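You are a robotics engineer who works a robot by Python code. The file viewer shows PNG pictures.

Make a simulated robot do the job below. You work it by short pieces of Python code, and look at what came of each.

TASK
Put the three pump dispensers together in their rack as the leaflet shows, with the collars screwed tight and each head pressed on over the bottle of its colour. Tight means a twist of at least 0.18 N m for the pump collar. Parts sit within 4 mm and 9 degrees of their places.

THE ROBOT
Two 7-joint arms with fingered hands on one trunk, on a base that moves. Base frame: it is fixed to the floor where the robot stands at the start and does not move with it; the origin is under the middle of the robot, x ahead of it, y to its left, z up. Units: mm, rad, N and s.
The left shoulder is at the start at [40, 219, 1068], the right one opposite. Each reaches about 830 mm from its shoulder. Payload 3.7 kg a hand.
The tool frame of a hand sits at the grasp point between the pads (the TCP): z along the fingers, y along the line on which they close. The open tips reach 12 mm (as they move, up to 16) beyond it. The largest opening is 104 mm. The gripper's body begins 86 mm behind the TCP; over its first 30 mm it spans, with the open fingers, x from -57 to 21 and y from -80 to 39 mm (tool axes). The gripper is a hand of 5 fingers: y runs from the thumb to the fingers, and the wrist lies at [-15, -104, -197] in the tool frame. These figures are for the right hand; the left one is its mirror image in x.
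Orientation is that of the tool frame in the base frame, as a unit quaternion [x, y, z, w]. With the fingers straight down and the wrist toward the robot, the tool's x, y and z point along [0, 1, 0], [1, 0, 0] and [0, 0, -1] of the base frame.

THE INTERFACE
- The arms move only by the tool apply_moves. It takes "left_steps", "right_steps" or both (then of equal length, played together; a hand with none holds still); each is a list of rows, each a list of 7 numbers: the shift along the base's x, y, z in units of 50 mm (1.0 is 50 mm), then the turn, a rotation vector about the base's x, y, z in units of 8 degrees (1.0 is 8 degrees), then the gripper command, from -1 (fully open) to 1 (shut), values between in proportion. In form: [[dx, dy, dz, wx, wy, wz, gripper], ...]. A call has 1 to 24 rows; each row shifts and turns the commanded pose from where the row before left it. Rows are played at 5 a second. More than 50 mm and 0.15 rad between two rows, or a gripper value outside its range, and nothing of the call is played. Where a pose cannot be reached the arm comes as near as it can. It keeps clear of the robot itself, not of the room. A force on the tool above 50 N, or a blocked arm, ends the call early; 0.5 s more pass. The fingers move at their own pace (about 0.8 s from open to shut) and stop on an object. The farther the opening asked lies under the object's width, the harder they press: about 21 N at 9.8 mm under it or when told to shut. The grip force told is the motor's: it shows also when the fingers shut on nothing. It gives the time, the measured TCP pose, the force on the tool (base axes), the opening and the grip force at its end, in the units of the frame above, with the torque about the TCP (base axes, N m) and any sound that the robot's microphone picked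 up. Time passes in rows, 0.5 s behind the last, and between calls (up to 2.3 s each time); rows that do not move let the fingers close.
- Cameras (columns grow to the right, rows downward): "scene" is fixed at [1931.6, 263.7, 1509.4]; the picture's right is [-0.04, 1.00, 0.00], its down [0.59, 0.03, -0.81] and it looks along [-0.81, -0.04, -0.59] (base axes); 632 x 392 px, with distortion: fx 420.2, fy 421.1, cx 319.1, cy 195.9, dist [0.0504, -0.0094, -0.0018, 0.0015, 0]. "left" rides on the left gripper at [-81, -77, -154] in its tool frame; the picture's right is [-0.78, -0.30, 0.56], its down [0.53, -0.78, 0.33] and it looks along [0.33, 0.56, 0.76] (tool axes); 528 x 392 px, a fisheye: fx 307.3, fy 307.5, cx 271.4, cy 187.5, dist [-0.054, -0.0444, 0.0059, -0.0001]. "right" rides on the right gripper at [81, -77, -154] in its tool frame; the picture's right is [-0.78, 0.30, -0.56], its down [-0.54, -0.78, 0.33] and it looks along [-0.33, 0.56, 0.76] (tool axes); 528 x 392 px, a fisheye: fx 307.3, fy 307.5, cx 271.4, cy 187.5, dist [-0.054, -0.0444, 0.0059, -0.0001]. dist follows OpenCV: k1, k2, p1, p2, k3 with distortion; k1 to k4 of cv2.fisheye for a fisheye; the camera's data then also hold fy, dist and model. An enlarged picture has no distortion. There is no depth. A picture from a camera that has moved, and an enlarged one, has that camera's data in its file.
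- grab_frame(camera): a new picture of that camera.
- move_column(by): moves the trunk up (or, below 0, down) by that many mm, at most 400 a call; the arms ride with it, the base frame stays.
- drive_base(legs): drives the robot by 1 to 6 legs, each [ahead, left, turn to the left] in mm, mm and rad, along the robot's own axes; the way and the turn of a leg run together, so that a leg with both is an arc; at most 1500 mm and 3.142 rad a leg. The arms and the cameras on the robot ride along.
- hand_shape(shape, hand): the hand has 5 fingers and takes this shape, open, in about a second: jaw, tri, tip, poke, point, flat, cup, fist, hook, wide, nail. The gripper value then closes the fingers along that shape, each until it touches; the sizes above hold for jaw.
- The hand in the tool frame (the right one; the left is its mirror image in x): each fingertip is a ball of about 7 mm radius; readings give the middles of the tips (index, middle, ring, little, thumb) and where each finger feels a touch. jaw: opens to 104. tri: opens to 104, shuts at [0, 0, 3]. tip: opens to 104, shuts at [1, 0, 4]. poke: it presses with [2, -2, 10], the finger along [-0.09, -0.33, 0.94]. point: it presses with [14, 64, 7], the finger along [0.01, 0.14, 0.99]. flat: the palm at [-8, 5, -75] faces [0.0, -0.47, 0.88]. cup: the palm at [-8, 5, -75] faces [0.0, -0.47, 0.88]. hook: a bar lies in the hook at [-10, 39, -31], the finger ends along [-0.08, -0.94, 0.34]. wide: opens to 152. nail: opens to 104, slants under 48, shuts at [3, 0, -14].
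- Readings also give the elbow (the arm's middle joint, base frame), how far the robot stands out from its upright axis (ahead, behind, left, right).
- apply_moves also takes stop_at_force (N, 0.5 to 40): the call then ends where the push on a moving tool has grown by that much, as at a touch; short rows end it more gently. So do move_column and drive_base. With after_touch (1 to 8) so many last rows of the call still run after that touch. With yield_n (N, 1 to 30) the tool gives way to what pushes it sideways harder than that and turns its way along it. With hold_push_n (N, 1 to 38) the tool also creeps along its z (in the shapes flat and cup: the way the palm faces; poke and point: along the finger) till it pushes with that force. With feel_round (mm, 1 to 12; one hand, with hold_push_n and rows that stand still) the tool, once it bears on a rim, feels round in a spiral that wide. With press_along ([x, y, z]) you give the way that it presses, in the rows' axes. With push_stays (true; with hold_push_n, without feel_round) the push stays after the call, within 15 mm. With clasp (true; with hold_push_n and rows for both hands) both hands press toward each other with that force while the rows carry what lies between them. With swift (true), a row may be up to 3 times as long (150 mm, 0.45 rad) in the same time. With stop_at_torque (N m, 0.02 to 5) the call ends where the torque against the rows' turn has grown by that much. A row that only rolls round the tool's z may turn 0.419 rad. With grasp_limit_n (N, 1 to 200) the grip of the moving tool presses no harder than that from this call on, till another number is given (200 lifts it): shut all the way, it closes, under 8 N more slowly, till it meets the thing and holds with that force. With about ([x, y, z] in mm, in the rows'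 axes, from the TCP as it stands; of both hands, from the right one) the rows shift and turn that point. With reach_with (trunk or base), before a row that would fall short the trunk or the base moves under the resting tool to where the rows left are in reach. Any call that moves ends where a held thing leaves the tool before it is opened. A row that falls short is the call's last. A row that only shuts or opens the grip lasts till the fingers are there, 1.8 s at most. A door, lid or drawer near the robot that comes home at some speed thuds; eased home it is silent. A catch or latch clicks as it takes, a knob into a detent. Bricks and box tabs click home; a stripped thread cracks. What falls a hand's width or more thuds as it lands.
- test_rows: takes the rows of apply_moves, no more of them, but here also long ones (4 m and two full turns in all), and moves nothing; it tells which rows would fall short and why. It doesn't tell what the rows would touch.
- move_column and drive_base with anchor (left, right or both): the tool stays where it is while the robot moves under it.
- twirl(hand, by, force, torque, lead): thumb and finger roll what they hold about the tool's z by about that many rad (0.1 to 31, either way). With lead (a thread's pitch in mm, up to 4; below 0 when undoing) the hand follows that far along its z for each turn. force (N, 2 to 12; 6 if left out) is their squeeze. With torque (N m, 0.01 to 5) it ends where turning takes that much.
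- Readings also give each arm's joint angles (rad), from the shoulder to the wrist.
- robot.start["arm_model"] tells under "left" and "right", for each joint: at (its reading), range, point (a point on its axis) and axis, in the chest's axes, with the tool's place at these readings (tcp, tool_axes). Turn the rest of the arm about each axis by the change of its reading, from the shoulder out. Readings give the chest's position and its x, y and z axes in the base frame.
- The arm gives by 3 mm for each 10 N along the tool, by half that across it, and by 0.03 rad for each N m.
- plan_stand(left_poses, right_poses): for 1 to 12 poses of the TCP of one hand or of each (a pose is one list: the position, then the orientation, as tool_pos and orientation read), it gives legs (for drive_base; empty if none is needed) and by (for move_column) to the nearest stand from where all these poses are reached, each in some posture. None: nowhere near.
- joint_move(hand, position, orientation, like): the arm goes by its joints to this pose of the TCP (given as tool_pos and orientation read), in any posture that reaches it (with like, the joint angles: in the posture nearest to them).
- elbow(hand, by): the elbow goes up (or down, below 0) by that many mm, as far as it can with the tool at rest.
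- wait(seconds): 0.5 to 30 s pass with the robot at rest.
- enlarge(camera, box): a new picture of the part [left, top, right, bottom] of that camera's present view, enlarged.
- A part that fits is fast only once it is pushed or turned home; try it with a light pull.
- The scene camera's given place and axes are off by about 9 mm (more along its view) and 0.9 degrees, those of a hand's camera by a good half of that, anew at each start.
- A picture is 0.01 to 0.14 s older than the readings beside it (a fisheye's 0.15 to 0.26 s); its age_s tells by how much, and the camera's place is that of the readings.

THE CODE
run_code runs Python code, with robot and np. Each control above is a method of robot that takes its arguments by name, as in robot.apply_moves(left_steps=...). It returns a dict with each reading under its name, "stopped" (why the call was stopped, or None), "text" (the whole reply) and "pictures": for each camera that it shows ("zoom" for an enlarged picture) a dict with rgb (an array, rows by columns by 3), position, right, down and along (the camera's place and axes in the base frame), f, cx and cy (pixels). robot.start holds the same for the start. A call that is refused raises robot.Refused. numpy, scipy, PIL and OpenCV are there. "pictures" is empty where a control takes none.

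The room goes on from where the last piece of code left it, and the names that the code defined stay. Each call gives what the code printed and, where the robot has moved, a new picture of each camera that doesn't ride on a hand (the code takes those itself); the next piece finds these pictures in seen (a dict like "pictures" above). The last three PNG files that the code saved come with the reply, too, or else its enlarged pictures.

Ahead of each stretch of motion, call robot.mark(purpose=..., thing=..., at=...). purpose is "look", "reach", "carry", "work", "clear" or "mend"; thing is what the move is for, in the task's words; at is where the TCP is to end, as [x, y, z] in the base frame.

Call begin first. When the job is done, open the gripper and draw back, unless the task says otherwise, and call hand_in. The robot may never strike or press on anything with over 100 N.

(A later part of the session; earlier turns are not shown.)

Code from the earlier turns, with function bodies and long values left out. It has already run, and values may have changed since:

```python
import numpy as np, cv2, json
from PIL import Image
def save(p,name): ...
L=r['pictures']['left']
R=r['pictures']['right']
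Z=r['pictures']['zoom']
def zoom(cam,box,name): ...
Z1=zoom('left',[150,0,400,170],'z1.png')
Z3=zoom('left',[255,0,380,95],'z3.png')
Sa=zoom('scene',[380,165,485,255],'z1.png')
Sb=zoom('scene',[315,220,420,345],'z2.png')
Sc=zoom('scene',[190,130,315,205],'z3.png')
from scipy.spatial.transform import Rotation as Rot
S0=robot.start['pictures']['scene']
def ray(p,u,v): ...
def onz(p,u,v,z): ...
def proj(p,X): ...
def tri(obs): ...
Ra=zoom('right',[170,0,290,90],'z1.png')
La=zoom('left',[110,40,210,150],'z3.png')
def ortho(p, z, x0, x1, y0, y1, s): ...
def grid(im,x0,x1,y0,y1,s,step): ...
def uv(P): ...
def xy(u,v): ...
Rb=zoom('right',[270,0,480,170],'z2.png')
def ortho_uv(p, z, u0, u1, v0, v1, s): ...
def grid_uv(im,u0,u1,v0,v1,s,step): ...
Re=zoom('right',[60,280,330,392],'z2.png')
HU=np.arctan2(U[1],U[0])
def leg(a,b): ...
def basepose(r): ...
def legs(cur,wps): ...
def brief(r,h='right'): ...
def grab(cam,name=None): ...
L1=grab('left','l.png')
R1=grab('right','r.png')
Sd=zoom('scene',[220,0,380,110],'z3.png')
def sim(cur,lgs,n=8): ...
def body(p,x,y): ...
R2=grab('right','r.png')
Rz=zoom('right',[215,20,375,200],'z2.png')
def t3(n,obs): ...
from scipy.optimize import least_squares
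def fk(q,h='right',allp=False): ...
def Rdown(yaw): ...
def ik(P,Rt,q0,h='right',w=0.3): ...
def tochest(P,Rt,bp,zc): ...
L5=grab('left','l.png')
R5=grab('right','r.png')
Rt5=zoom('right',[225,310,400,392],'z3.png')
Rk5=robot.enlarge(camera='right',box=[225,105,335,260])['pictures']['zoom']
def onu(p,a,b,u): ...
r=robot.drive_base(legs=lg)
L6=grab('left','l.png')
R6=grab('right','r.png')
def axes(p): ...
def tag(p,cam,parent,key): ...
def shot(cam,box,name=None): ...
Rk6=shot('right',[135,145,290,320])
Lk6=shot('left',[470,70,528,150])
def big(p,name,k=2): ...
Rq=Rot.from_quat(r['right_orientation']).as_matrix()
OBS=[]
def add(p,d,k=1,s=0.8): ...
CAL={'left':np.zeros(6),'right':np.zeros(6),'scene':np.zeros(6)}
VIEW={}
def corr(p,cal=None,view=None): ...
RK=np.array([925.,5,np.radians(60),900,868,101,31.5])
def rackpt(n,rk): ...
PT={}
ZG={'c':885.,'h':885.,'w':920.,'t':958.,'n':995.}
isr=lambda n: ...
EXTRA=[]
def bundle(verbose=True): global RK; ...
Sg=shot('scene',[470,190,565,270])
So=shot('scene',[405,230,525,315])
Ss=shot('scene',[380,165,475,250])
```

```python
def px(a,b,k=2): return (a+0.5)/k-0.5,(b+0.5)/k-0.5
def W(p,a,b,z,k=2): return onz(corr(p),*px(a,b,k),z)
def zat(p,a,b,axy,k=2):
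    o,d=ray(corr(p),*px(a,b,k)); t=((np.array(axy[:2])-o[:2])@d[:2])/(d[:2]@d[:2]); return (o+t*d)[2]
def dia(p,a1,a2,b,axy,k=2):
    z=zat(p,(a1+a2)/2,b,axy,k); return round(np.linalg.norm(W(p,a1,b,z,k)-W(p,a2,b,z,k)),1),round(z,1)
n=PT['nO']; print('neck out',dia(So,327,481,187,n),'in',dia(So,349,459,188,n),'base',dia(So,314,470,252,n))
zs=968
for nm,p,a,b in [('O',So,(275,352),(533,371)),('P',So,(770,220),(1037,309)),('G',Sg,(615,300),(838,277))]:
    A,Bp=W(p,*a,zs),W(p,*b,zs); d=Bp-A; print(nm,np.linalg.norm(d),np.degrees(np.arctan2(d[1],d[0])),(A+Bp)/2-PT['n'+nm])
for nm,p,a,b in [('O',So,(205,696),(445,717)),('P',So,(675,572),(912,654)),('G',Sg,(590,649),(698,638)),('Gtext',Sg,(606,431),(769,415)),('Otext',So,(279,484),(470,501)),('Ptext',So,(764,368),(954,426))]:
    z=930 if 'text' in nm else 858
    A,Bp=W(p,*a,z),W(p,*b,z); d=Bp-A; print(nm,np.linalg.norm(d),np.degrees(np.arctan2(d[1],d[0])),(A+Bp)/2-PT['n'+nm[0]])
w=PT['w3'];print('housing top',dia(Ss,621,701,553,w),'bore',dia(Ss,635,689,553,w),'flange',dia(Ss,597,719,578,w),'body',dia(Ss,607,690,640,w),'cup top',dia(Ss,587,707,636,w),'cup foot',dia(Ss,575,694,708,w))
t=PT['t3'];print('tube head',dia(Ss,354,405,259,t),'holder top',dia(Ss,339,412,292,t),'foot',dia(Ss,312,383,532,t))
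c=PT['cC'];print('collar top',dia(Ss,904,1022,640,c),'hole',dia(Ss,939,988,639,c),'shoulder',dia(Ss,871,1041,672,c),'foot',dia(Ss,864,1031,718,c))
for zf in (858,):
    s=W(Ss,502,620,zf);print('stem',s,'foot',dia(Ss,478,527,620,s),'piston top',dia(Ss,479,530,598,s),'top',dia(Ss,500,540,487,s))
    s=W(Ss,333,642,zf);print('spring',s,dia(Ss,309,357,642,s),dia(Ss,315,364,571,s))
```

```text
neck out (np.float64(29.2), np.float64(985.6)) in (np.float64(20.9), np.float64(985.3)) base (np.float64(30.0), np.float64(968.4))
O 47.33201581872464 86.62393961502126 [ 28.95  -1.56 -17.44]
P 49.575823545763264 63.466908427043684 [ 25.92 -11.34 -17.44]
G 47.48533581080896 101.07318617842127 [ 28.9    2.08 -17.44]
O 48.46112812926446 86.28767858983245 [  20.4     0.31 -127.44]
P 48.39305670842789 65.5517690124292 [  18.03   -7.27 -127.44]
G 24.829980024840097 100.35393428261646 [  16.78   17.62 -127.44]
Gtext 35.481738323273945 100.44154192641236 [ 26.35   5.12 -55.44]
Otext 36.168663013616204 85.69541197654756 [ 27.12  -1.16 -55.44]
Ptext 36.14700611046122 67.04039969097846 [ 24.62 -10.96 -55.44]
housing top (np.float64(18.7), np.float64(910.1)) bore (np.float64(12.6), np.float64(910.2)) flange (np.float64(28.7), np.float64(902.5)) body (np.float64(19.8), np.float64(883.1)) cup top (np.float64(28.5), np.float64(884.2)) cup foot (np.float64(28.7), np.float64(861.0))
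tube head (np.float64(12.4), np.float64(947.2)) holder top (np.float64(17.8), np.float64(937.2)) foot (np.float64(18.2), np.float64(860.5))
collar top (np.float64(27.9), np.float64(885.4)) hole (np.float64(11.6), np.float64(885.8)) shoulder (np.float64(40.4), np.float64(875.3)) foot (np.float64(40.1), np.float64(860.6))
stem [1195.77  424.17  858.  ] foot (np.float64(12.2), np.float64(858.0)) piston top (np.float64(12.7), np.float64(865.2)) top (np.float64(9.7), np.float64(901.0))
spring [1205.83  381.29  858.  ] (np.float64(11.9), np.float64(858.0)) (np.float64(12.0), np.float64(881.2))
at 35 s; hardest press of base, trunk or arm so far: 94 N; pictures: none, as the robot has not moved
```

```python
def t3c(n,obs):
    X,e=tri([(corr(p),a,b) for p,a,b in obs]); print(n,X.round(1),uv(X).round(),e); return X
LF_R=t3c('leaf top R',[(Sd if False else S0,271.5,56),(Z1,408,0)])
LF_L=t3c('leaf top L',[(S0,386.5,102),(Z1,32,160),(Rz,398,33)])
LF_B=t3c('leaf bot L',[(S0,415,179),(Rz,88,174)])
LF_S=t3c('stand back L',[(S0,367,207),(R6,299,370)])
CMD={h:[np.array(r[h+'_tool_pos'],float),Rot.from_quat(r[h+'_orientation'])] for h in ('left','right')}
CMD['right'][1]=Rot.from_matrix(Rdown(-3.04+0.0)) if False else CMD['right'][1]
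GR={'left':-1.,'right':-1.}
def gval(op): return float(np.clip(1-op/52.,-1,1))
def RD(deg): return Rot.from_matrix(Rdown(np.radians(deg)))
def plan(h,wps,v=46,w=0.14,blend=60,ease=True,op=None):
    """wps: list of (pos, Rotation or None); rounded corners, eased ends"""
    P=[CMD[h][0]]+[np.array(p,float) for p,_ in wps]; Q=[CMD[h][1]]
    for _,q in wps: Q.append(Q[-1] if q is None else q)
    n=len(P)-1
    seg=[max(np.linalg.norm(P[i+1]-P[i]),(Q[i+1]*Q[i].inv()).magnitude()*v/w,1e-6) for i in range(n)]
    def lin(i,t): return P[i]+(P[i+1]-P[i])*t, Rot.from_rotvec((Q[i+1]*Q[i].inv()).as_rotvec()*t)*Q[i]
    bl=[0]+[min(blend if np.isscalar(blend) else blend[i-1],seg[i-1]*(0.9 if i==1 else 0.5),seg[i]*(0.9 if i==n-1 else 0.5)) for i in range(1,n)]+[0]
    D=[]
    for i in range(n):
        for t in np.linspace(bl[i]/seg[i],max(bl[i]/seg[i],1-bl[i+1]/seg[i]),20): D.append(lin(i,t))
        if i<n-1 and bl[i+1]>0:
            a=lin(i,1-bl[i+1]/seg[i]);c=lin(i+1,bl[i+1]/seg[i+1]);b=(P[i+1],Q[i+1])
            ra=(a[1]*b[1].inv()).as_rotvec();rc=(c[1]*b[1].inv()).as_rotvec()
            for t in np.linspace(0,1,16)[1:-1]:
                D.append((b[0]+(1-t)**2*(a[0]-b[0])+t*t*(c[0]-b[0]),Rot.from_rotvec((1-t)**2*ra+t*t*rc)*b[1]))
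    s=np.r_[0,np.cumsum([max(np.linalg.norm(D[i+1][0]-D[i][0])/v,(D[i+1][1]*D[i][1].inv()).magnitude()/w) for i in range(len(D)-1)])]
    S=s[-1]; N=max(1,int(np.ceil(S-1e-6)))
    while True:
        k=np.ones(N)
        if ease and N>2: k=np.minimum(1,np.minimum(np.arange(1,N+1)*0.4,np.arange(N,0,-1)*0.33))
        if k.sum()>=S-1e-6: break
        N+=1
    ss=np.cumsum(k)/k.sum()*S; out=[]
    for x in ss:
        j=min(np.searchsorted(s,x,side='right')-1,len(D)-2); t=0 if s[j+1]==s[j] else min(1,(x-s[j])/(s[j+1]-s[j]))
        out.append((D[j][0]+(D[j+1][0]-D[j][0])*t,Rot.from_rotvec((D[j+1][1]*D[j][1].inv()).as_rotvec()*t)*D[j][1]))
    out[-1]=(P[-1],Q[-1]); return out
def torows(h,poses,g=None,start=None):
    p,q=CMD[h] if start is None else start; rows=[]
    for i,(P,Q) in enumerate(poses):
        gi=GR[h] if g is None else (g[min(i,len(g)-1)] if np.ndim(g) else g)
        rows.append([float(x) for x in np.r_[(P-p)/50,np.degrees((Q*q.inv()).as_rotvec())/8,gi]]); p,q=P,Q
    return rows
LOG=[]
def meas(r,h): return np.array(r[h+'_tool_pos'],float),Rot.from_quat(r[h+'_orientation'])
def play(h,poses,g=None,quiet=False,**kw):
    global r
    rows=torows(h,poses,g)
    for i in range(0,len(rows),24):
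        r=robot.apply_moves(**{h+'_steps':rows[i:i+24]},**kw)
        j=min(i+24,len(rows))-1; GR[h]=rows[j][6]
        if r['stopped'] or any(k in kw for k in('hold_push_n','yield_n')):
            CMD[h]=list(meas(r,h)); break
        CMD[h]=[poses[j][0].copy(),poses[j][1]]
    p,q=meas(r,h); LOG.append((h,CMD[h][0].copy(),p-CMD[h][0],(q*CMD[h][1].inv()).as_rotvec()))
    if not quiet:
        print(f"[{len(rows)} rows] t={r['time']} stop={r['stopped']} pos={p} err={p-CMD[h][0]} rot_err={(q*CMD[h][1].inv()).as_rotvec()*1e3} F={r[h+'_contact_force']} M={r[h+'_moment']} gap={r[h+'_finger_gap']} grip={r[h+'_gripper_force']} elbow={r[h+'_elbow']}")
        ex=[l for l in r['text'].split('\n') if not l.startswith(('time','left_','right_','trunk travel','robot x','stands out','chest','hardest press of base, trunk or arm so far: 94','stops so far'))]
        if ex: print('   ',ex)
    return r
def go(h,wps,g=None,v=46,w=0.14,blend=60,ease=True,**kw): return play(h,plan(h,wps,v,w,blend,ease),g,**kw)
def hold(h,n,g=None,**kw): return play(h,[tuple(CMD[h])]*n,g,**kw)
def test(h,wps):
    print(robot.test_rows(**{h+'_steps':torows(h,[(np.array(p,float),q) for p,q in wps])})['text'])
RA=np.degrees(RK[2])+90
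POCK={c:rackpt('r'+c+'00',RK)[:2] for c in 'OPG'}
print(POCK,RA)
test('right',[(np.r_[PT['nO'][:2],1040],RD(176)),(np.r_[PT['nO'][:2],950],RD(176)),(np.r_[PT['nO'][:2],1030],RD(176)),(np.r_[POCK['O'],1030],RD(RA)),(np.r_[POCK['O'],959],RD(RA)),(np.r_[POCK['O'],1060],RD(RA)),
  (np.r_[PT['nP'][:2],1040],RD(155.5)),(np.r_[PT['nP'][:2],950],RD(155.5)),(np.r_[PT['nG'][:2],1040],RD(100.5)),(np.r_[PT['nG'][:2],950],RD(100.5))])
```

```text
leaf top R [ 767.5   54.3 1120.2] [197. 224.] [0.8, 0.8]
leaf top L [1078.8  349.4 1124.5] [626. 228.] [1.5, 0.7, 0.9]
leaf bot L [957.1 453.4 843.2] [611.  69.] [6.5, 6.5]
stand back L [1102.8  321.6  856.4] [624. 265.] [1.1, 1.1]
{'O': array([902.44, -87.6 ]), 'P': array([951.  ,   0.76]), 'G': array([999.56,  89.12])} 151.2072714109254
right hand would fall short: row 1, 2, 3, 4, 7, 8, 9 (row 1: joint 7 at its end (1 is at the shoulder); short by 192.0 mm and 0.07 rad; another posture of the arm reaches the last pose; with reach_with the robot looks for a place from which the rows are in reach)
right fingertips at the last pose, as now bent (base frame): [[1231.0, 676.0, 948.0], [1247.0, 680.0, 947.0], [1264.0, 683.0, 951.0], [1279.0, 684.0, 970.0], [1258.0, 562.0, 949.0]]
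at 35 s; hardest press of base, trunk or arm so far: 94 N; pictures: scene
```

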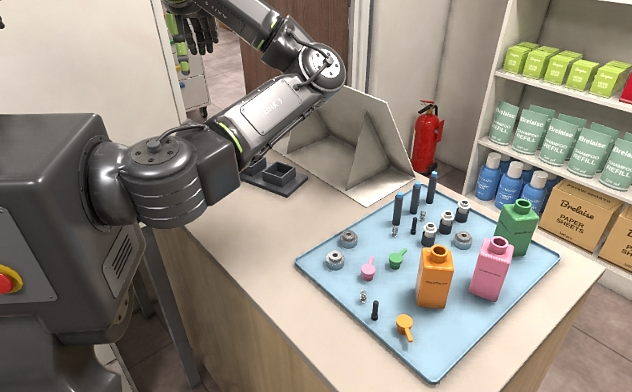

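```python
CH=[np.array(r['chest position']),np.array(r['chest axes']).T]
def w2c(P,Q): return CH[1].T@(np.array(P)-CH[0]),CH[1].T@Q.as_matrix()
def c2w(p): return CH[0]+CH[1]@p
def ik_sw(P,Q,sw,q0,h='right'):
    """sw: elbow swivel, 0 = straight down, 90 = outward level"""
    Pc,Rc_=w2c(P,Q); sg=-1 if h=='right' else 1
    S=np.array([38,219.*sg,0.6]); _,_,pts=fk(q0,h,True)
    off=fk(q0,h)[1].T@(pts[5]-fk(q0,h)[0]); Wp=Pc+Rc_@off
    n=(Wp-S)/np.linalg.norm(Wp-S); dn=np.array([0,0,-1.]); e1=dn-n*(n@dn); e1/=np.linalg.norm(e1); e2=np.cross(n,e1)*sg
    e=np.cos(np.radians(sw))*e1+np.sin(np.radians(sw))*e2; ep=np.cross(n,e)
    def f(q):
        p,Rm,pts=fk(q,h,True); el=pts[3]-S
        return np.r_[p-Pc,200*Rot.from_matrix(Rm@Rc_.T).as_rotvec(),100*np.arctan2(el@ep,el@e)]
    s=least_squares(f,q0); return s.x,np.linalg.norm(s.fun),c2w(fk(s.x,h,True)[2][3])
qn=np.array(r['right_joint angles'])
for sw in (30,60,90): print(sw,*ik_sw(*CMD['right'],sw,qn))
wrap=lambda a:(a+np.pi)%(2*np.pi)-np.pi
for nm,P,yaws in [('nO',np.r_[PT['nO'][:2],950],(86,176)),('nP',np.r_[PT['nP'][:2],950],(65,155)),('nG',np.r_[PT['nG'][:2],950],(100,)),('t1',PT['t1'],(135,170)),('hO',PT['hO'],(60,100)),('rO',np.r_[POCK['O'],1000],(151,200,240)),('rG',np.r_[POCK['G'],1100],(151,200,240))]:
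    for y in yaws:
        for sw in (25,50,80):
            q,e,el=ik_sw(P,RD(y),sw,np.array([1.2,0.9,-0.6,1.5,-1.8,1.5,-2.3]))
            print(nm,y,sw,wrap(q),'flip',wrap(q[4:]*[1,-1,1]+[np.pi,0,np.pi]),round(e,1),el.round())
```

```text
30 [ 1.38  0.33 -0.35  1.99 -2.32  2.47 -2.4 ] 1.6693372609659956e-13 [1177.83   93.73 1151.58]
60 [ 1.64  0.69 -0.79  1.99 -1.86  2.07 -2.1 ] 3.0484768387328763e-13 [1215.42  191.73 1221.7 ]
90 [ 2.18  0.87 -1.49  1.99 -1.58  1.62 -2.03] 1.3818136700078052e-13 [1283.44  237.89 1317.5 ]
nO 86 25 [-0.32  0.48  1.31  2.19  0.12 -2.    0.64] flip [-3.02  2.   -2.5 ] 0.0 [1549.  201.  932.]
nO 86 50 [-0.69  0.71 -1.88 -1.93  0.43  1.76 -2.14] flip [-2.71 -1.76  1.  ] 0.0 [1632.  236. 1000.]
nO 86 80 [ 1.9   2.32  1.32 -1.93  0.73  1.51 -1.77] flip [-2.41 -1.51  1.37] 0.0 [1681.  269. 1122.]
nO 176 25 [ 2.65  2.44  1.65 -1.53 -2.   -1.82 -0.87] flip [1.14 1.82 2.27] 0.0 [1585.  229.  965.]
nO 176 50 [ 2.28  2.45  1.56 -1.53 -1.69 -1.52 -0.79] flip [1.45 1.52 2.36] 0.0 [1662.  234. 1024.]
nO 176 80 [-1.33  0.58  1.47  1.79 -1.38  1.12  2.48] flip [ 1.77 -1.12 -0.67] 0.0 [1711.  244. 1129.]
nP 65 25 [ 3.04  2.26  1.13 -1.39 -0.07  1.78 -2.23] flip [ 3.07 -1.78  0.91] 0.0 [1492.  264.  978.]
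nP 65 50 [-0.6   0.89  1.19  1.65  0.32 -1.88  1.25] flip [-2.82  1.88 -1.89] 0.0 [1558.  295. 1034.]
nP 65 80 [-1.2   1.01  1.31  1.65  0.74 -1.67  1.6 ] flip [-2.41  1.67 -1.54] 0.0 [1597.  320. 1132.]
nP 155 25 [-0.45  0.78  1.58  1.44 -2.2   1.64  2.55] flip [ 0.94 -1.64 -0.59] 0.0 [1553.  273. 1000.]
nP 155 50 [-0.83  0.78  1.52  1.44 -1.89  1.37  2.69] flip [ 1.25 -1.37 -0.45] 0.0 [1616.  281. 1049.]
nP 155 80 [-1.31  0.81  1.45  1.44 -1.52  1.02  2.74] flip [ 1.62 -1.02 -0.4 ] 0.0 [1656.  291. 1136.]
nG 100 25 [-3.09  2.14 -2.15  1.15 -2.94  1.45 -2.7 ] flip [ 0.2  -1.45  0.45] 0.0 [1439.  301. 1034.]
nG 100 50 [-0.34  1.13  0.95  1.15 -2.62  1.36 -2.46] flip [ 0.52 -1.36  0.68] 0.0 [1485.  323. 1073.]
nG 100 80 [-0.99  1.27  1.12  1.15 -2.26  1.17 -2.23] flip [ 0.89 -1.17  0.91] 0.0 [1512.  341. 1143.]
t1 135 25 [-2.81  2.27 -2.55  1.33 -2.77  1.47 -2.94] flip [ 0.37 -1.47  0.2 ] 0.0 [1381.  268. 1011.]
t1 135 50 [-3.03  2.04 -2.72  1.33 -2.47  1.33 -2.7 ] flip [ 0.67 -1.33  0.44] 0.0 [1424.  309. 1057.]
t1 135 80 [ 2.89  1.75 -2.8   1.33 -2.15  1.08 -2.46] flip [ 0.99 -1.08  0.68] 0.0 [1448.  339. 1137.]
t1 170 25 [-2.79  2.17 -2.51  1.11 -2.34  1.44  2.65] flip [ 0.8  -1.44 -0.49] 0.0 [1385.  287. 1038.]
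t1 170 50 [-3.02  1.98 -2.69  1.11 -2.    1.24  2.78] flip [ 1.14 -1.24 -0.36] 0.0 [1423.  317. 1075.]
t1 170 80 [ 2.9   1.74 -2.79  1.11 -1.59  0.97  2.86] flip [ 1.55 -0.97 -0.29] 0.0 [1446.  340. 1142.]
hO 60 25 [-0.37  0.17  1.25  2.33  2.98  2.01 -2.2 ] flip [-0.16 -2.01  0.95] 0.0 [1583.  113.  901.]
hO 60 50 [-0.68  0.43 -2.02 -2.06 -2.97 -1.88  1.38] flip [ 0.17  1.88 -1.76] 0.0 [1665.  164.  966.]
hO 60 80 [ 1.96  2.62 -2.06  2.33 -2.61  1.83 -1.24] flip [ 0.53 -1.83  1.9 ] 0.0 [1709.  227. 1083.]
hO 100 25 [ 2.75  2.98  1.51 -2.1  -2.82 -1.55  0.24] flip [ 0.32  1.55 -2.9 ] 0.0 [1604.   73.  899.]
hO 100 50 [-0.78  0.09  1.34  2.36 -2.67  1.52 -2.48] flip [ 0.47 -1.52  0.66] 0.0 [1698.  100.  965.]
hO 100 80 [-1.23  0.24  1.17  2.36 -2.59  1.27 -2.04] flip [ 0.55 -1.27  1.1 ] 0.0 [1758.  151. 1082.]
rO 151 25 [ 1.02  0.08 -0.47  1.31  3.08  1.84 -2.27] flip [-0.06 -1.84  0.88] 0.0 [1207.   15. 1041.]
rO 151 50 [ 1.18  0.28 -0.85  1.31 -2.79  1.8  -1.99] flip [ 0.35 -1.8   1.16] 0.0 [1190.   70. 1086.]
rO 151 80 [ 1.47  0.41 -1.38  1.31 -2.34  1.62 -1.71] flip [ 0.8  -1.62  1.43] 0.0 [1179.  106. 1165.]
rO 200 25 [ 0.97  0.24 -0.37  1.39 -2.67  1.59 -3.03] flip [ 0.47 -1.59  0.12] 0.0 [1214.   68. 1032.]
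rO 200 50 [ 1.13  0.46 -0.77  1.38 -2.35  1.41 -2.79] flip [ 0.79 -1.41  0.35] 0.0 [1206.  129. 1079.]
rO 200 80 [ 1.45  0.62 -1.35  1.38 -2.02  1.13 -2.59] flip [ 1.12 -1.13  0.56] 0.0 [1202.  168. 1163.]
rO 240 25 [ 1.1   0.27 -0.35  1.07 -2.21  1.58  2.5 ] flip [ 0.93 -1.58 -0.64] 0.0 [1197.   77. 1069.]
rO 240 50 [ 1.22  0.45 -0.78  1.07 -1.85  1.37  2.6 ] flip [ 1.29 -1.37 -0.54] 0.0 [1196.  125. 1106.]
rO 240 80 [ 1.48  0.58 -1.36  1.07 -1.41  1.1   2.62] flip [ 1.73 -1.1  -0.52] 0.0 [1196.  155. 1170.]
rG 151 25 [ 0.98  0.47 -0.2   1.84 -2.95  2.2  -2.52] flip [ 0.19 -2.2   0.62] 0.0 [1226.  141. 1049.]
rG 151 50 [ 1.13  0.78 -0.57  1.84 -2.49  2.06 -2.14] flip [ 0.65 -2.06  1.  ] 0.0 [1246.  219. 1107.]
rG 151 80 [ 1.65  1.02 -1.32  1.83 -2.09  1.73 -1.84] flip [ 1.05 -1.73  1.3 ] 0.0 [1278.  267. 1211.]
rG 200 25 [ 0.94  0.64 -0.07  1.75 -2.3   1.94 -3.1 ] flip [ 0.84 -1.94  0.04] 0.0 [1250.  192. 1055.]
rG 200 50 [ 1.05  0.95 -0.45  1.75 -1.99  1.65 -2.91] flip [ 1.16 -1.65  0.23] 0.0 [1285.  261. 1112.]
rG 200 80 [ 1.7   1.19 -1.38  1.75 -1.68  1.25 -2.81] flip [ 1.46 -1.25  0.34] 0.0 [1323.  300. 1212.]
rG 240 25 [ 1.05  0.67 -0.12  1.43 -1.9   1.95  2.55] flip [ 1.24 -1.95 -0.59] 0.0 [1240.  199. 1084.]
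rG 240 50 [ 1.18  0.93 -0.56  1.43 -1.57  1.66  2.6 ] flip [ 1.57 -1.66 -0.54] 0.0 [1272.  255. 1132.]
rG 240 80 [ 1.71  1.12 -1.43  1.43 -1.18  1.31  2.53] flip [ 1.96 -1.31 -0.61] 0.0 [1303.  287. 1217.]
at 35 s; hardest press of base, trunk or arm so far: 94 N; pictures: none, as the robot has not moved
```

```python
P1=np.r_[PT['nO'][:2],1045]
qt,e,el=ik_sw(P1,RD(176),45,np.array([-0.7,0.7,1.5,1.8,1.4,-1.5,-0.8])); print(qt,e,el)
def jpath(qa,qb,h='right'):
    for t in np.linspace(0,1,11):
        p,Rm,pts=fk(qa+(qb-qa)*t,h,True); cam=c2w(p+Rm@[81*(1 if h=='right' else -1),-77,-154]); P=c2w(p); wr=c2w(pts[5]); el=c2w(pts[3])
        print(round(t,1),'tcp',uv(P).round(),round(P[2]),'cam',uv(cam).round(),round(cam[2]),'wrist',uv(wr).round(),round(wr[2]),'elbow',uv(el).round(),round(el[2]))
jpath(qn,qt)
```

```text
[-0.94  0.71  1.8   1.79  1.54 -1.72 -0.51] 2.803876804751196e-13 [1648.79  268.86 1062.09]
0.0 tcp [365. 532.] 1222 cam [377. 644.] 1375 wrist [458. 585.] 1419 elbow [629. 434.] 1235
0.1 tcp [338. 624.] 1236 cam [400. 618.] 1416 wrist [467. 535.] 1395 elbow [630. 432.] 1174
0.2 tcp [354. 657.] 1323 cam [436. 531.] 1440 wrist [487. 480.] 1359 elbow [643. 438.] 1114
0.3 tcp [402. 584.] 1420 cam [481. 411.] 1412 wrist [519. 427.] 1311 elbow [669. 454.] 1060
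0.4 tcp [474. 428.] 1456 cam [537. 305.] 1325 wrist [568. 385.] 1257 elbow [705. 478.] 1015
0.5 tcp [567. 263.] 1397 cam [602. 253.] 1210 wrist [632. 357.] 1205 elbow [750. 509.] 982
0.6 tcp [671. 156.] 1272 cam [672. 260.] 1112 wrist [709. 348.] 1164 elbow [800. 544.] 965
0.7 tcp [766. 134.] 1139 cam [740. 307.] 1062 wrist [792. 357.] 1143 elbow [852. 582.] 965
0.8 tcp [839. 184.] 1047 cam [802. 370.] 1068 wrist [873. 380.] 1150 elbow [901. 619.] 982
0.9 tcp [882. 275.] 1018 cam [856. 434.] 1119 wrist [940. 413.] 1184 elbow [945. 653.] 1015
1.0 tcp [905. 383.] 1045 cam [896. 494.] 1199 wrist [986. 450.] 1242 elbow [980. 682.] 1062
at 35 s; hardest press of base, trunk or arm so far: 94 N; pictures: none, as the robot has not moved
```

```python
for (u,v,z,y,sw) in [(600,460,1170,180,55),(700,440,1150,180,55)]:
    Pm=np.r_[xy(u,v),z]
    qm,e,el=ik_sw(Pm,RD(y),sw,np.array([1.2,1.2,-0.4,1.9,1.2,-1.7,0.3])); print(Pm,qm,e,el)
    jpath(qn,qm)
```

```text
[1221.2   164.41 1170.  ] [ 2.34  1.71 -1.46  2.32  1.66 -1.79  0.69] 1.565472499172249e-13 [1472.86  345.41 1175.31]
0.0 tcp [365. 532.] 1222 cam [377. 644.] 1375 wrist [458. 585.] 1419 elbow [629. 434.] 1235
0.1 tcp [352. 615.] 1240 cam [398. 652.] 1421 wrist [478. 578.] 1421 elbow [661. 431.] 1245
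0.2 tcp [363. 694.] 1296 cam [421. 631.] 1466 wrist [499. 570.] 1423 elbow [694. 430.] 1253
0.3 tcp [382. 733.] 1386 cam [440. 585.] 1490 wrist [522. 562.] 1422 elbow [727. 432.] 1256
0.4 tcp [399. 711.] 1483 cam [457. 530.] 1479 wrist [545. 554.] 1420 elbow [759. 437.] 1256
0.5 tcp [409. 632.] 1548 cam [476. 493.] 1436 wrist [569. 546.] 1417 elbow [790. 444.] 1252
0.6 tcp [420. 522.] 1551 cam [501. 489.] 1383 wrist [593. 539.] 1411 elbow [819. 454.] 1244
0.7 tcp [440. 426.] 1487 cam [529. 513.] 1343 wrist [618. 533.] 1404 elbow [846. 464.] 1232
0.8 tcp [475. 379.] 1376 cam [556. 545.] 1328 wrist [641. 528.] 1394 elbow [870. 477.] 1217
0.9 tcp [529. 396.] 1258 cam [579. 565.] 1328 wrist [664. 524.] 1382 elbow [890. 490.] 1197
1.0 tcp [600. 460.] 1170 cam [599. 572.] 1324 wrist [686. 522.] 1367 elbow [907. 504.] 1175
[1279.3   248.22 1150.  ] [ 1.91  2.1  -1.08  2.25  1.76 -1.65  0.28] 3.033422752053887e-13 [1594.73  324.52 1152.88]
0.0 tcp [365. 532.] 1222 cam [377. 644.] 1375 wrist [458. 585.] 1419 elbow [629. 434.] 1235
0.1 tcp [360. 601.] 1236 cam [405. 635.] 1418 wrist [485. 561.] 1418 elbow [672. 428.] 1235
0.2 tcp [374. 663.] 1294 cam [436. 600.] 1462 wrist [515. 540.] 1416 elbow [715. 428.] 1234
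0.3 tcp [396. 686.] 1387 cam [469. 541.] 1486 wrist [547. 522.] 1413 elbow [758. 433.] 1230
0.4 tcp [423. 647.] 1485 cam [502. 474.] 1476 wrist [580. 508.] 1409 elbow [800. 443.] 1225
0.5 tcp [453. 553.] 1547 cam [538. 427.] 1432 wrist [615. 497.] 1403 elbow [839. 459.] 1217
0.6 tcp [492. 435.] 1543 cam [575. 415.] 1373 wrist [650. 491.] 1395 elbow [876. 480.] 1208
0.7 tcp [539. 341.] 1470 cam [610. 439.] 1324 wrist [685. 488.] 1386 elbow [909. 506.] 1196
0.8 tcp [592. 306.] 1353 cam [642. 482.] 1299 wrist [720. 489.] 1375 elbow [937. 535.] 1183
0.9 tcp [646. 345.] 1233 cam [671. 522.] 1297 wrist [754. 493.] 1362 elbow [961. 568.] 1168
1.0 tcp [700. 440.] 1150 cam [699. 552.] 1304 wrist [786. 502.] 1347 elbow [980. 604.] 1153
at 35 s; hardest press of base, trunk or arm so far: 94 N; pictures: none, as the robot has not moved
```

```python
for (u,v,z,y,sw) in [(540,440,1080,175,40),(500,450,1100,175,45)]:
    Pm=np.r_[xy(u,v),z]
    qm,e,el=ik_sw(Pm,RD(y),sw,np.array([1.0,0.9,-0.3,1.9,1.0,-1.7,0.5])); print(Pm,qm,e,el)
    jpath(qn,qm)
```

```text
[1164.13  137.15 1080.  ] [ 0.4   1.    0.32  2.4   1.09 -2.06  0.69] 3.388357898161151e-13 [1375.38  287.76 1045.08]
0.0 tcp [365. 532.] 1222 cam [377. 644.] 1375 wrist [458. 585.] 1419 elbow [629. 434.] 1235
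0.1 tcp [334. 633.] 1237 cam [395. 647.] 1417 wrist [470. 569.] 1403 elbow [636. 430.] 1205
0.2 tcp [345. 711.] 1309 cam [419. 611.] 1452 wrist [483. 553.] 1386 elbow [646. 429.] 1176
0.3 tcp [379. 724.] 1411 cam [435. 548.] 1458 wrist [498. 539.] 1369 elbow [659. 429.] 1150
0.4 tcp [411. 662.] 1497 cam [440. 490.] 1423 wrist [514. 527.] 1352 elbow [674. 432.] 1125
0.5 tcp [424. 554.] 1529 cam [442. 462.] 1363 wrist [532. 517.] 1336 elbow [692. 437.] 1104
0.6 tcp [421. 443.] 1491 cam [450. 470.] 1305 wrist [550. 510.] 1321 elbow [711. 443.] 1085
0.7 tcp [414. 369.] 1396 cam [467. 499.] 1267 wrist [568. 506.] 1307 elbow [731. 451.] 1070
0.8 tcp [425. 351.] 1274 cam [489. 528.] 1252 wrist [586. 504.] 1295 elbow [753. 459.] 1058
0.9 tcp [465. 382.] 1160 cam [510. 545.] 1246 wrist [604. 505.] 1285 elbow [775. 469.] 1050
1.0 tcp [540. 440.] 1080 cam [529. 551.] 1234 wrist [620. 509.] 1277 elbow [797. 478.] 1045
[1142.28  102.19 1100.  ] [ 0.72  1.01 -0.02  2.35  1.1  -2.07  0.84] 3.6602797072809277e-13 [1333.47  282.77 1077.76]
0.0 tcp [365. 532.] 1222 cam [377. 644.] 1375 wrist [458. 585.] 1419 elbow [629. 434.] 1235
0.1 tcp [332. 633.] 1237 cam [392. 649.] 1417 wrist [467. 572.] 1405 elbow [637. 431.] 1212
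0.2 tcp [340. 715.] 1307 cam [411. 618.] 1455 wrist [478. 560.] 1391 elbow [646. 428.] 1190
0.3 tcp [369. 735.] 1407 cam [421. 561.] 1462 wrist [489. 549.] 1378 elbow [657. 427.] 1169
0.4 tcp [393. 684.] 1496 cam [421. 508.] 1430 wrist [502. 540.] 1364 elbow [669. 428.] 1150
0.5 tcp [397. 584.] 1534 cam [419. 485.] 1373 wrist [514. 532.] 1351 elbow [683. 430.] 1133
0.6 tcp [384. 478.] 1503 cam [425. 497.] 1318 wrist [528. 526.] 1338 elbow [698. 433.] 1118
0.7 tcp [372. 404.] 1413 cam [440. 526.] 1285 wrist [541. 521.] 1326 elbow [713. 437.] 1104
0.8 tcp [380. 381.] 1294 cam [459. 552.] 1274 wrist [554. 519.] 1316 elbow [729. 441.] 1093
0.9 tcp [422. 403.] 1180 cam [475. 563.] 1269 wrist [567. 518.] 1306 elbow [746. 447.] 1084
1.0 tcp [500. 450.] 1100 cam [489. 561.] 1254 wrist [580. 519.] 1297 elbow [763. 453.] 1078
at 35 s; hardest press of base, trunk or arm so far: 94 N; pictures: none, as the robot has not moved
```

```python
Pm=np.r_[xy(560,410),1065]
qm,e,el=ik_sw(Pm,RD(180),45,np.array([1.0,0.9,-0.3,1.9,1.0,-1.7,0.5])); print(Pm,qm,e,el)
jpath(qn,qm)
robot.mark(purpose='reach',thing='orange bottle',at=[*PT['nO'][:2],950])
r=robot.hand_shape(shape='tri',hand='right'); print(r['right_fingertips'])
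r=robot.joint_move(hand='right',position=Pm.tolist(),orientation=RD(180).as_quat().tolist(),like=qm.tolist())
print(r['text'])
CMD['right']=[Pm.copy(),RD(180)]
R7=grab('right','r.png')
```

```text
[1157.7   172.63 1065.  ] [ 0.1   1.06  0.56  2.31  1.16 -1.85  0.49] 1.926369457954037e-13 [1425.46  305.98 1049.21]
0.0 tcp [365. 532.] 1222 cam [377. 644.] 1375 wrist [458. 585.] 1419 elbow [629. 434.] 1235
0.1 tcp [337. 626.] 1231 cam [395. 638.] 1412 wrist [470. 560.] 1399 elbow [638. 430.] 1198
0.2 tcp [347. 695.] 1299 cam [418. 594.] 1444 wrist [484. 537.] 1378 elbow [652. 429.] 1163
0.3 tcp [377. 697.] 1397 cam [437. 523.] 1445 wrist [501. 516.] 1357 elbow [670. 431.] 1132
0.4 tcp [408. 628.] 1478 cam [449. 457.] 1406 wrist [521. 498.] 1336 elbow [691. 436.] 1105
0.5 tcp [427. 514.] 1506 cam [457. 421.] 1342 wrist [542. 484.] 1316 elbow [715. 444.] 1082
0.6 tcp [434. 400.] 1465 cam [470. 423.] 1279 wrist [565. 474.] 1299 elbow [741. 454.] 1065
0.7 tcp [439. 324.] 1369 cam [491. 451.] 1237 wrist [587. 468.] 1284 elbow [768. 465.] 1053
0.8 tcp [455. 305.] 1250 cam [515. 483.] 1221 wrist [609. 466.] 1273 elbow [794. 477.] 1046
0.9 tcp [494. 341.] 1140 cam [539. 508.] 1220 wrist [628. 467.] 1266 elbow [821. 489.] 1045
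1.0 tcp [560. 410.] 1065 cam [559. 522.] 1219 wrist [646. 472.] 1262 elbow [845. 500.] 1049
[[8.9, 58.3, 3.6], [-8.7, 59.2, 4.4], [-24.3, -7.0, -51.8], [-36.2, -8.6, -56.4], [-0.1, -59.7, 2.5]]
time: 42.3
left_tool_pos: [1060.5, -488.9, 1256.5]
left_orientation: [0.744, -0.668, -0.001, -0.001]
left_contact_force: [-0.5, -0.3, -0.3]
left_moment: [0.01, 0.0, 0.0]
left_finger_gap: 103.9
left_gripper_force: 0.1
left_shape: jaw
left_fingertips: [[-6.1, 57.6, 2.7], [10.9, 59.8, 4.0], [27.7, 59.9, 0.2], [43.0, 57.5, -18.4], [0.1, -58.7, 2.6]]
left_joint angles: [1.623, 0.654, -0.682, 1.574, 1.061, -2.014, 0.595]
left_elbow: [1295.8, -616.0, 1220.3]
right_tool_pos: [1157.8, 172.2, 1065.6]
right_orientation: [0.708, -0.707, 0.001, 0.001]
right_contact_force: [-0.5, -0.1, 0.2]
right_moment: [0.01, 0.02, -0.01]
right_finger_gap: 102.1
right_gripper_force: 0.0
right_shape: tri
right_fingertips: [[8.9, 58.3, 3.6], [-8.7, 59.2, 4.4], [-25.2, -8.2, -54.5], [-35.9, -8.5, -62.0], [-0.3, -59.8, 1.6]]
right_joint angles: [-0.218, 1.243, 0.731, 2.311, 1.255, -1.627, 0.581]
right_elbow: [1459.7, 332.8, 1102.7]
trunk travel left (down, up): [-429.0, 43.0]
robot x, y, heading: [1553.4, -184.4, -3.04]
stands out: [596.0, 323.0, 481.0, 597.0]
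chest position: [1549.0, -184.2, 1191.5]
chest axes: [[-0.9945, -0.1052, -0.0015], [0.1052, -0.9945, 0.0008], [-0.0016, 0.0006, 1.0]]
hardest press of base, trunk or arm so far: 94 N
stops so far: 1
at 42 s; hardest press of base, trunk or arm so far: 94 N; pictures: scene, r.png
```

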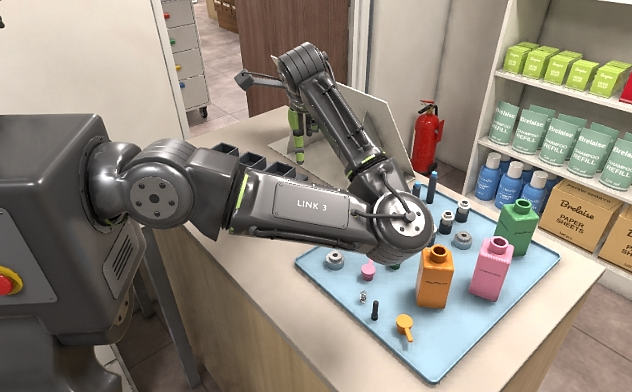

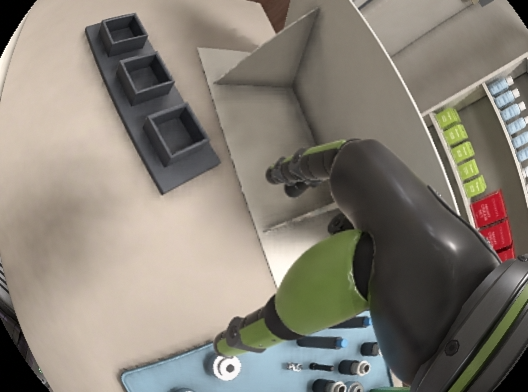

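```python
Rk7=shot('right',[80,10,225,200]); Rt7=shot('right',[190,300,400,392])
big(Rk7,'z1.png');big(Rt7,'z2.png')
test('right',[(np.r_[PT['nO'][:2],1045],RD(176)),(np.r_[PT['nO'][:2],950],RD(176)),(np.r_[PT['nO'][:2],1030],RD(176)),(np.r_[POCK['O'],1030],RD(RA)),(np.r_[POCK['O'],959],RD(RA)),(np.r_[POCK['O'],1060],RD(RA)),
  (np.r_[PT['nP'][:2],1040],RD(155.5)),(np.r_[PT['nP'][:2],950],RD(155.5)),(np.r_[POCK['P'],1030],RD(RA)),(np.r_[PT['nG'][:2],1040],RD(100.5)),(np.r_[PT['nG'][:2],950],RD(100.5))])
```

```text
right hand would fall short: row 4, 5, 6, 7 (row 4: joint 1, 2 at its end (1 is at the shoulder); short by 67.0 mm and 0.052 rad; another posture of the arm reaches the last pose; with reach_with the robot looks for a place from which the rows are in reach)
right fingertips at the last pose, as now bent (base frame): [[1226.0, 674.0, 947.0], [1243.0, 678.0, 946.0], [1271.0, 615.0, 1005.0], [1282.0, 617.0, 1012.0], [1256.0, 560.0, 948.0]]
at 42 s; hardest press of base, trunk or arm so far: 94 N; pictures: scene, z1.png, z2.png
```

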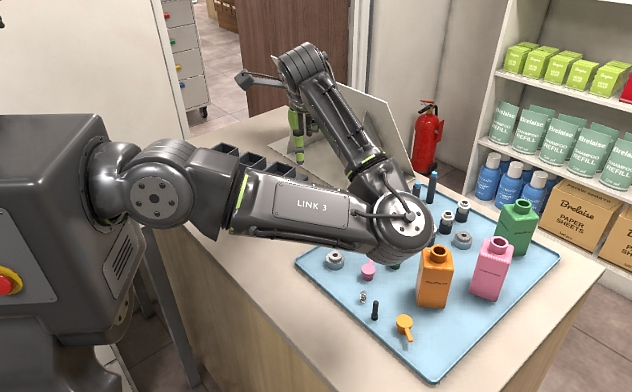

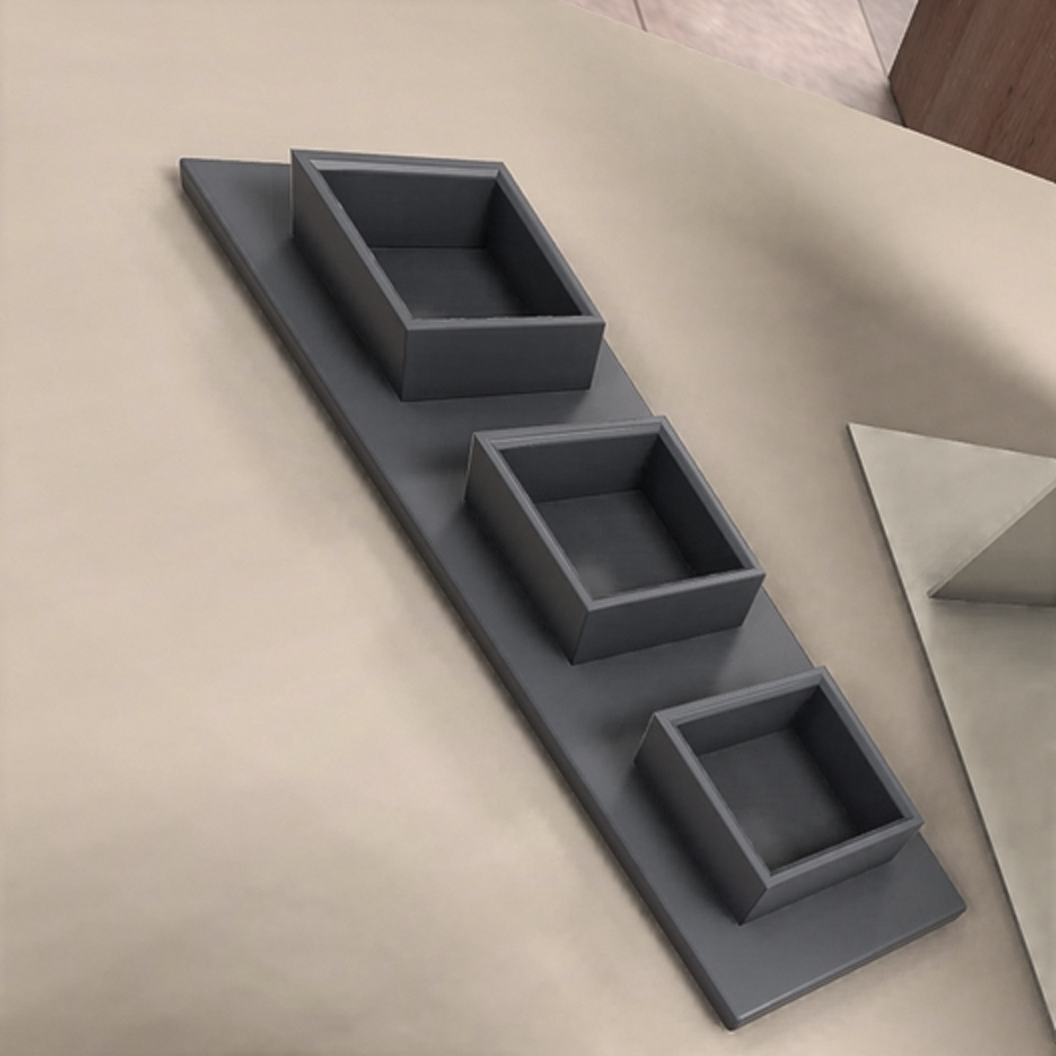

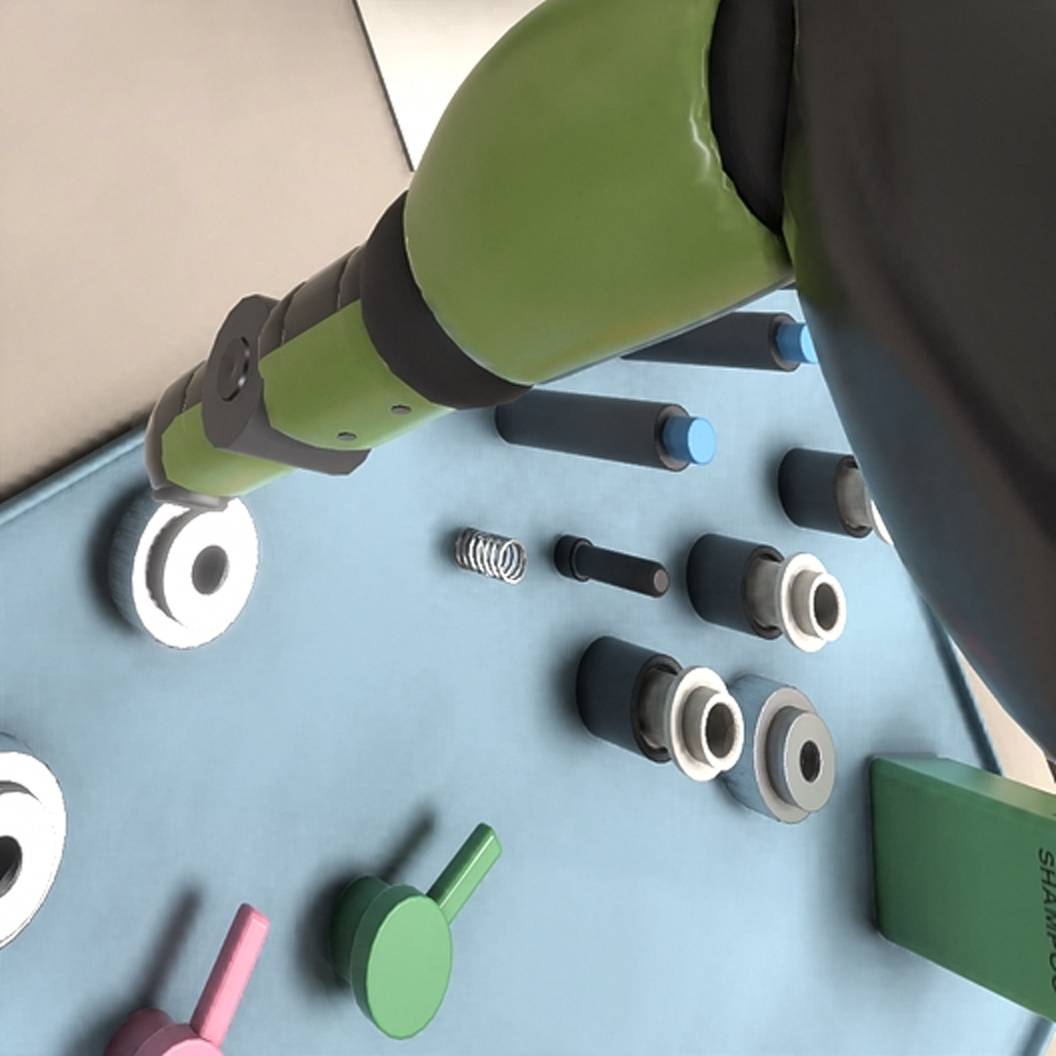

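```python
add(Rk7,{'rO--':(290,149),'rO-+':(502,161),'rO++':(605,323),'rO+-':(407,328),'bO+-':(402,400),'bO++':(590,388),'rP--':(473,432),'rP-+':(664,416),'rP++':(765,574),'rP+-':(588,611),'bP+-':(574,663),'bP++':(742,624),'rG--':(654,711),'rG-+':(824,667),'rG++':(922,823),'rG+-':(769,888),'bG+-':(741,923)},2)
add(Rt7,{'cA':(209,570),'cC':(811,761),'w3':(721,729),'w2':(826,606),'t3':(700,441),'hG':(409,965)},2)
bundle()
POCK={c:rackpt('r'+c+'00',RK)[:2] for c in 'OPG'}; RA=np.degrees(RK[2])+90
def ts(h,wps):
    t=robot.test_rows(**{h+'_steps':torows(h,[(np.array(p,float),q) for p,q in wps])})['text']; return t.split('\n')[0][:170]
nO=PT['nO'][:2]
for y in (176,86):
  for z in (1000,1040):
    print(y,z,ts('right',[(np.r_[nO,1045],RD(y)),(np.r_[nO,950],RD(y)),(np.r_[nO,z],RD(y)),(np.r_[POCK['O'],z],RD(RA))]))
for nm,y,z in [('w1',150,1060),('t1',170,1100),('t3',170,1100),('cB',140,1050),('hO',90,1060),('hG',150,1060)]:
    p=PT[nm]
    print(nm,ts('right',[(p+[0,0,80],RD(y)),(p,RD(y)),(np.r_[p[:2],z],RD(y)),(np.r_[POCK['P'],z],RD(180))]))
```

```text
R6 rms 0.54 [] view [-0.3  0.1 -0.7 -0.5 -1.1 -0. ]
R5 rms 0.52 [] view [ 0.2 -0.3 -0.   0.5  0.9 -1.5]
L6 rms 0.29 [] view [-0.1 -0.   0.  -0.3 -0.5 -0.3]
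S rms 0.71 [] view [0. 0. 0. 0. 0. 0.]
R0 rms 0.99 [('rP-+', [2.9, -1.5])] view [ 0.2 -0.2 -0.3  1.5 -0.5  0.7]
R5 rms 0.5 [] view [ 0.2 -0.3 -0.   0.5  0.9 -1.5]
S rms 0.3 [] view [0. 0. 0. 0. 0. 0.]
S rms 0.32 [] view [0. 0. 0. 0. 0. 0.]
R2 rms 0.42 [] view [ 0.1 -0.1 -0.1  1.1  0.8  0.4]
L0 rms 0.39 [] view [ 0.1 -0.1  0.   0.3  0.5  0.7]
S rms 0.43 [] view [0. 0. 0. 0. 0. 0.]
r[1235.9   90.5 1219.2] rms 0.64 [] view [ 0.1  0.3  1.9 -2.4  0.5  0.3]
r[1235.9   90.5 1219.2] rms 0.38 [] view [ 0.1  0.3  1.9 -2.4  0.5  0.3]
left [ 0.07 -2.6   0.92  0.46  0.55  4.26] +- [2.49 2.44 2.54 3.78 2.85 3.45]
right [ 5.74 -4.77  3.65  4.11  5.49 -1.09] +- [2.18 1.83 2.43 1.99 2.5  2.49]
scene [ -4.92   4.14   3.21  -4.29 -20.59   3.19] +- [3.78 4.   3.57 3.25 3.05 2.63]
rack [950.01  -0.38   1.07 902.64 873.44 100.    31.5 ] 61.28852535855066 +- [1.01 0.8  0.   3.18 3.23 0.3  0.1 ]
{'c': np.float64(889.7), 'h': np.float64(887.5), 'w': np.float64(913.5), 't': np.float64(950.4), 'n': np.float64(988.8)}
176 1000 every row is in reach
176 1040 right hand would fall short: row 4 (row 4: joint 1, 2 at its end (1 is at the shoulder); short by 66.0 mm and 0.052 rad; another posture of the arm reaches the last pose;
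86 1000 right hand would fall short: row 4 (row 4: joint 1, 2 at its end (1 is at the shoulder); short by 95.0 mm and 0.14 rad; another posture of the arm reaches the last pose; 
86 1040 right hand would fall short: row 4 (row 4: joint 1, 6 at its end (1 is at the shoulder); short by 589.0 mm and 0.942 rad; another posture of the arm reaches the last pose
w1 every row is in reach
t1 every row is in reach
t3 every row is in reach
cB right hand would fall short: row 1, 2, 3, 4 (row 1: joint 4 at its end (1 is at the shoulder); short by 101.0 mm and 0.367 rad; another posture of the arm reaches the las
hO right hand would fall short: row 1, 2, 3, 4 (row 1: joint 4 at its end (1 is at the shoulder); short by 269.0 mm and 1.134 rad; another posture of the arm reaches the las
hG every row is in reach
at 42 s; hardest press of base, trunk or arm so far: 94 N; pictures: scene
```

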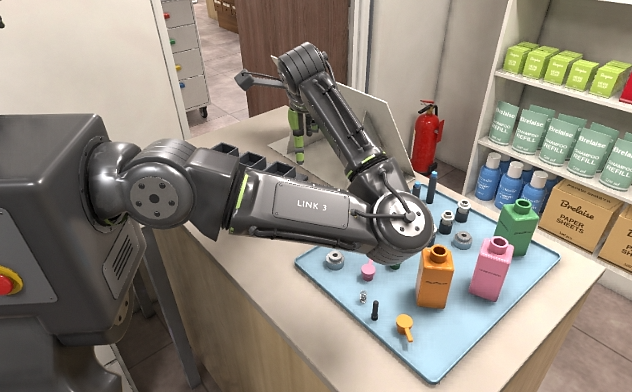

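```python
PT['s3']=np.array([1204,381,884.]);PT['m2']=np.array([1194,423,904.])
def planar(P,yaw,bp,zc):
    Pc,Rt=tochest(P,Rdown(np.radians(yaw)),bp,zc); w=Pc+Rt@np.array([-15,-104,-197.])-np.array([38,-219,0])
    d=np.linalg.norm(w); a=np.degrees(np.arctan2(-w[1],w[0]))
    c=(318**2+d*d-293**2)/(2*318*d); out=np.degrees(np.arccos(np.clip(c,-1,1)))
    return round(d),round(a+out)
for (uc,vc,hd) in [(560,935,20),(545,935,27),(545,935,33),(597,941,52)]:
    bp=np.r_[xy(uc,vc),HU+np.pi/2+np.radians(hd)]; print('stand',uc,vc,hd)
    for n,P,ys in [('nG',PT['nG']-[0,0,35],(100,)),('nP',PT['nP']-[0,0,35],(65,155)),('nO',PT['nO']-[0,0,35],(86,176)),('w1',PT['w1'],(130,160)),('t1',PT['t1'],(150,170)),('t1up',PT['t1']+[0,0,100],(170,)),('cB',PT['cB'],(140,180,210)),('hO',PT['hO'],(60,100,150)),('m3',np.r_[xy(863,495),900],(100,150,190)),('hP',PT['hP'],(140,170)),('rO',np.r_[POCK['O'],960],(151,180,210)),('rOup',np.r_[POCK['O'],1110],(151,180,210)),('rG',np.r_[POCK['G'],1000],(151,180,210))]:
        print('   ',n,[(y,)+planar(P,y,bp,1191) for y in ys])
```

```text
stand 560 935 20
    nG [(100, 595, 45)]
    nP [(65, 502, 66), (155, 516, 81)]
    nO [(86, 372, 82), (176, 440, 93)]
    w1 [(130, 592, 39), (160, 617, 30)]
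    t1 [(150, 593, 34), (170, 614, 23)]
    t1up [(170, 615, 23)]
    cB [(140, 286, 75), (180, 327, 83), (210, 378, 79)]
    hO [(60, 332, 85), (100, 300, 100), (150, 342, 111)]
    m3 [(100, 261, 95), (150, 295, 110), (190, 362, 106)]
    hP [(140, 314, 87), (170, 350, 90)]
    rO [(151, 600, -28), (180, 585, -18), (210, 601, -19)]
    rOup [(151, 610, -36), (180, 595, -22), (210, 612, -29)]
    rG [(151, 490, 14), (180, 491, 20), (210, 524, 20)]
stand 545 935 27
    nG [(100, 580, 60)]
    nP [(65, 487, 79), (155, 512, 92)]
    nO [(86, 358, 96), (176, 438, 105)]
    w1 [(130, 574, 55), (160, 601, 50)]
    t1 [(150, 571, 50), (170, 594, 46)]
    t1up [(170, 595, 46)]
    cB [(140, 266, 90), (180, 312, 97), (210, 363, 93)]
    hO [(60, 318, 100), (100, 294, 116), (150, 345, 124)]
    m3 [(100, 250, 112), (150, 295, 125), (190, 363, 119)]
    hP [(140, 301, 102), (170, 340, 105)]
    rO [(151, 563, -10), (180, 547, -2), (210, 564, 0)]
    rOup [(151, 574, -13), (180, 559, -4), (210, 575, -3)]
    rG [(151, 453, 27), (180, 456, 33), (210, 489, 34)]
stand 545 935 33
    nG [(100, 567, 72)]
    nP [(65, 475, 89), (155, 506, 102)]
    nO [(86, 346, 106), (176, 433, 115)]
    w1 [(130, 559, 66), (160, 587, 64)]
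    t1 [(150, 555, 62), (170, 578, 59)]
    t1up [(170, 579, 58)]
    cB [(140, 251, 102), (180, 300, 108), (210, 351, 104)]
    hO [(60, 307, 111), (100, 288, 127), (150, 344, 134)]
    m3 [(100, 242, 124), (150, 292, 136), (190, 361, 129)]
    hP [(140, 290, 113), (170, 332, 115)]
    rO [(151, 541, -1), (180, 525, 8), (210, 541, 10)]
    rOup [(151, 552, -3), (180, 537, 6), (210, 552, 8)]
    rG [(151, 430, 36), (180, 433, 42), (210, 467, 43)]
stand 597 941 52
    nG [(100, 533, 100)]
    nP [(65, 441, 115), (155, 480, 128)]
    nO [(86, 313, 132), (176, 408, 141)]
    w1 [(130, 522, 94), (160, 552, 93)]
    t1 [(150, 517, 89), (170, 541, 87)]
    t1up [(170, 542, 87)]
    cB [(140, 217, 126), (180, 268, 134), (210, 319, 129)]
    hO [(60, 277, 137), (100, 264, 155), (150, 326, 161)]
    m3 [(100, 215, 152), (150, 273, 164), (190, 341, 156)]
    hP [(140, 260, 140), (170, 303, 142)]
    rO [(151, 517, 19), (180, 498, 28), (210, 512, 32)]
    rOup [(151, 529, 17), (180, 511, 26), (210, 524, 30)]
    rG [(151, 397, 56), (180, 397, 63), (210, 430, 66)]
at 42 s; hardest press of base, trunk or arm so far: 94 N; pictures: none, as the robot has not moved
```

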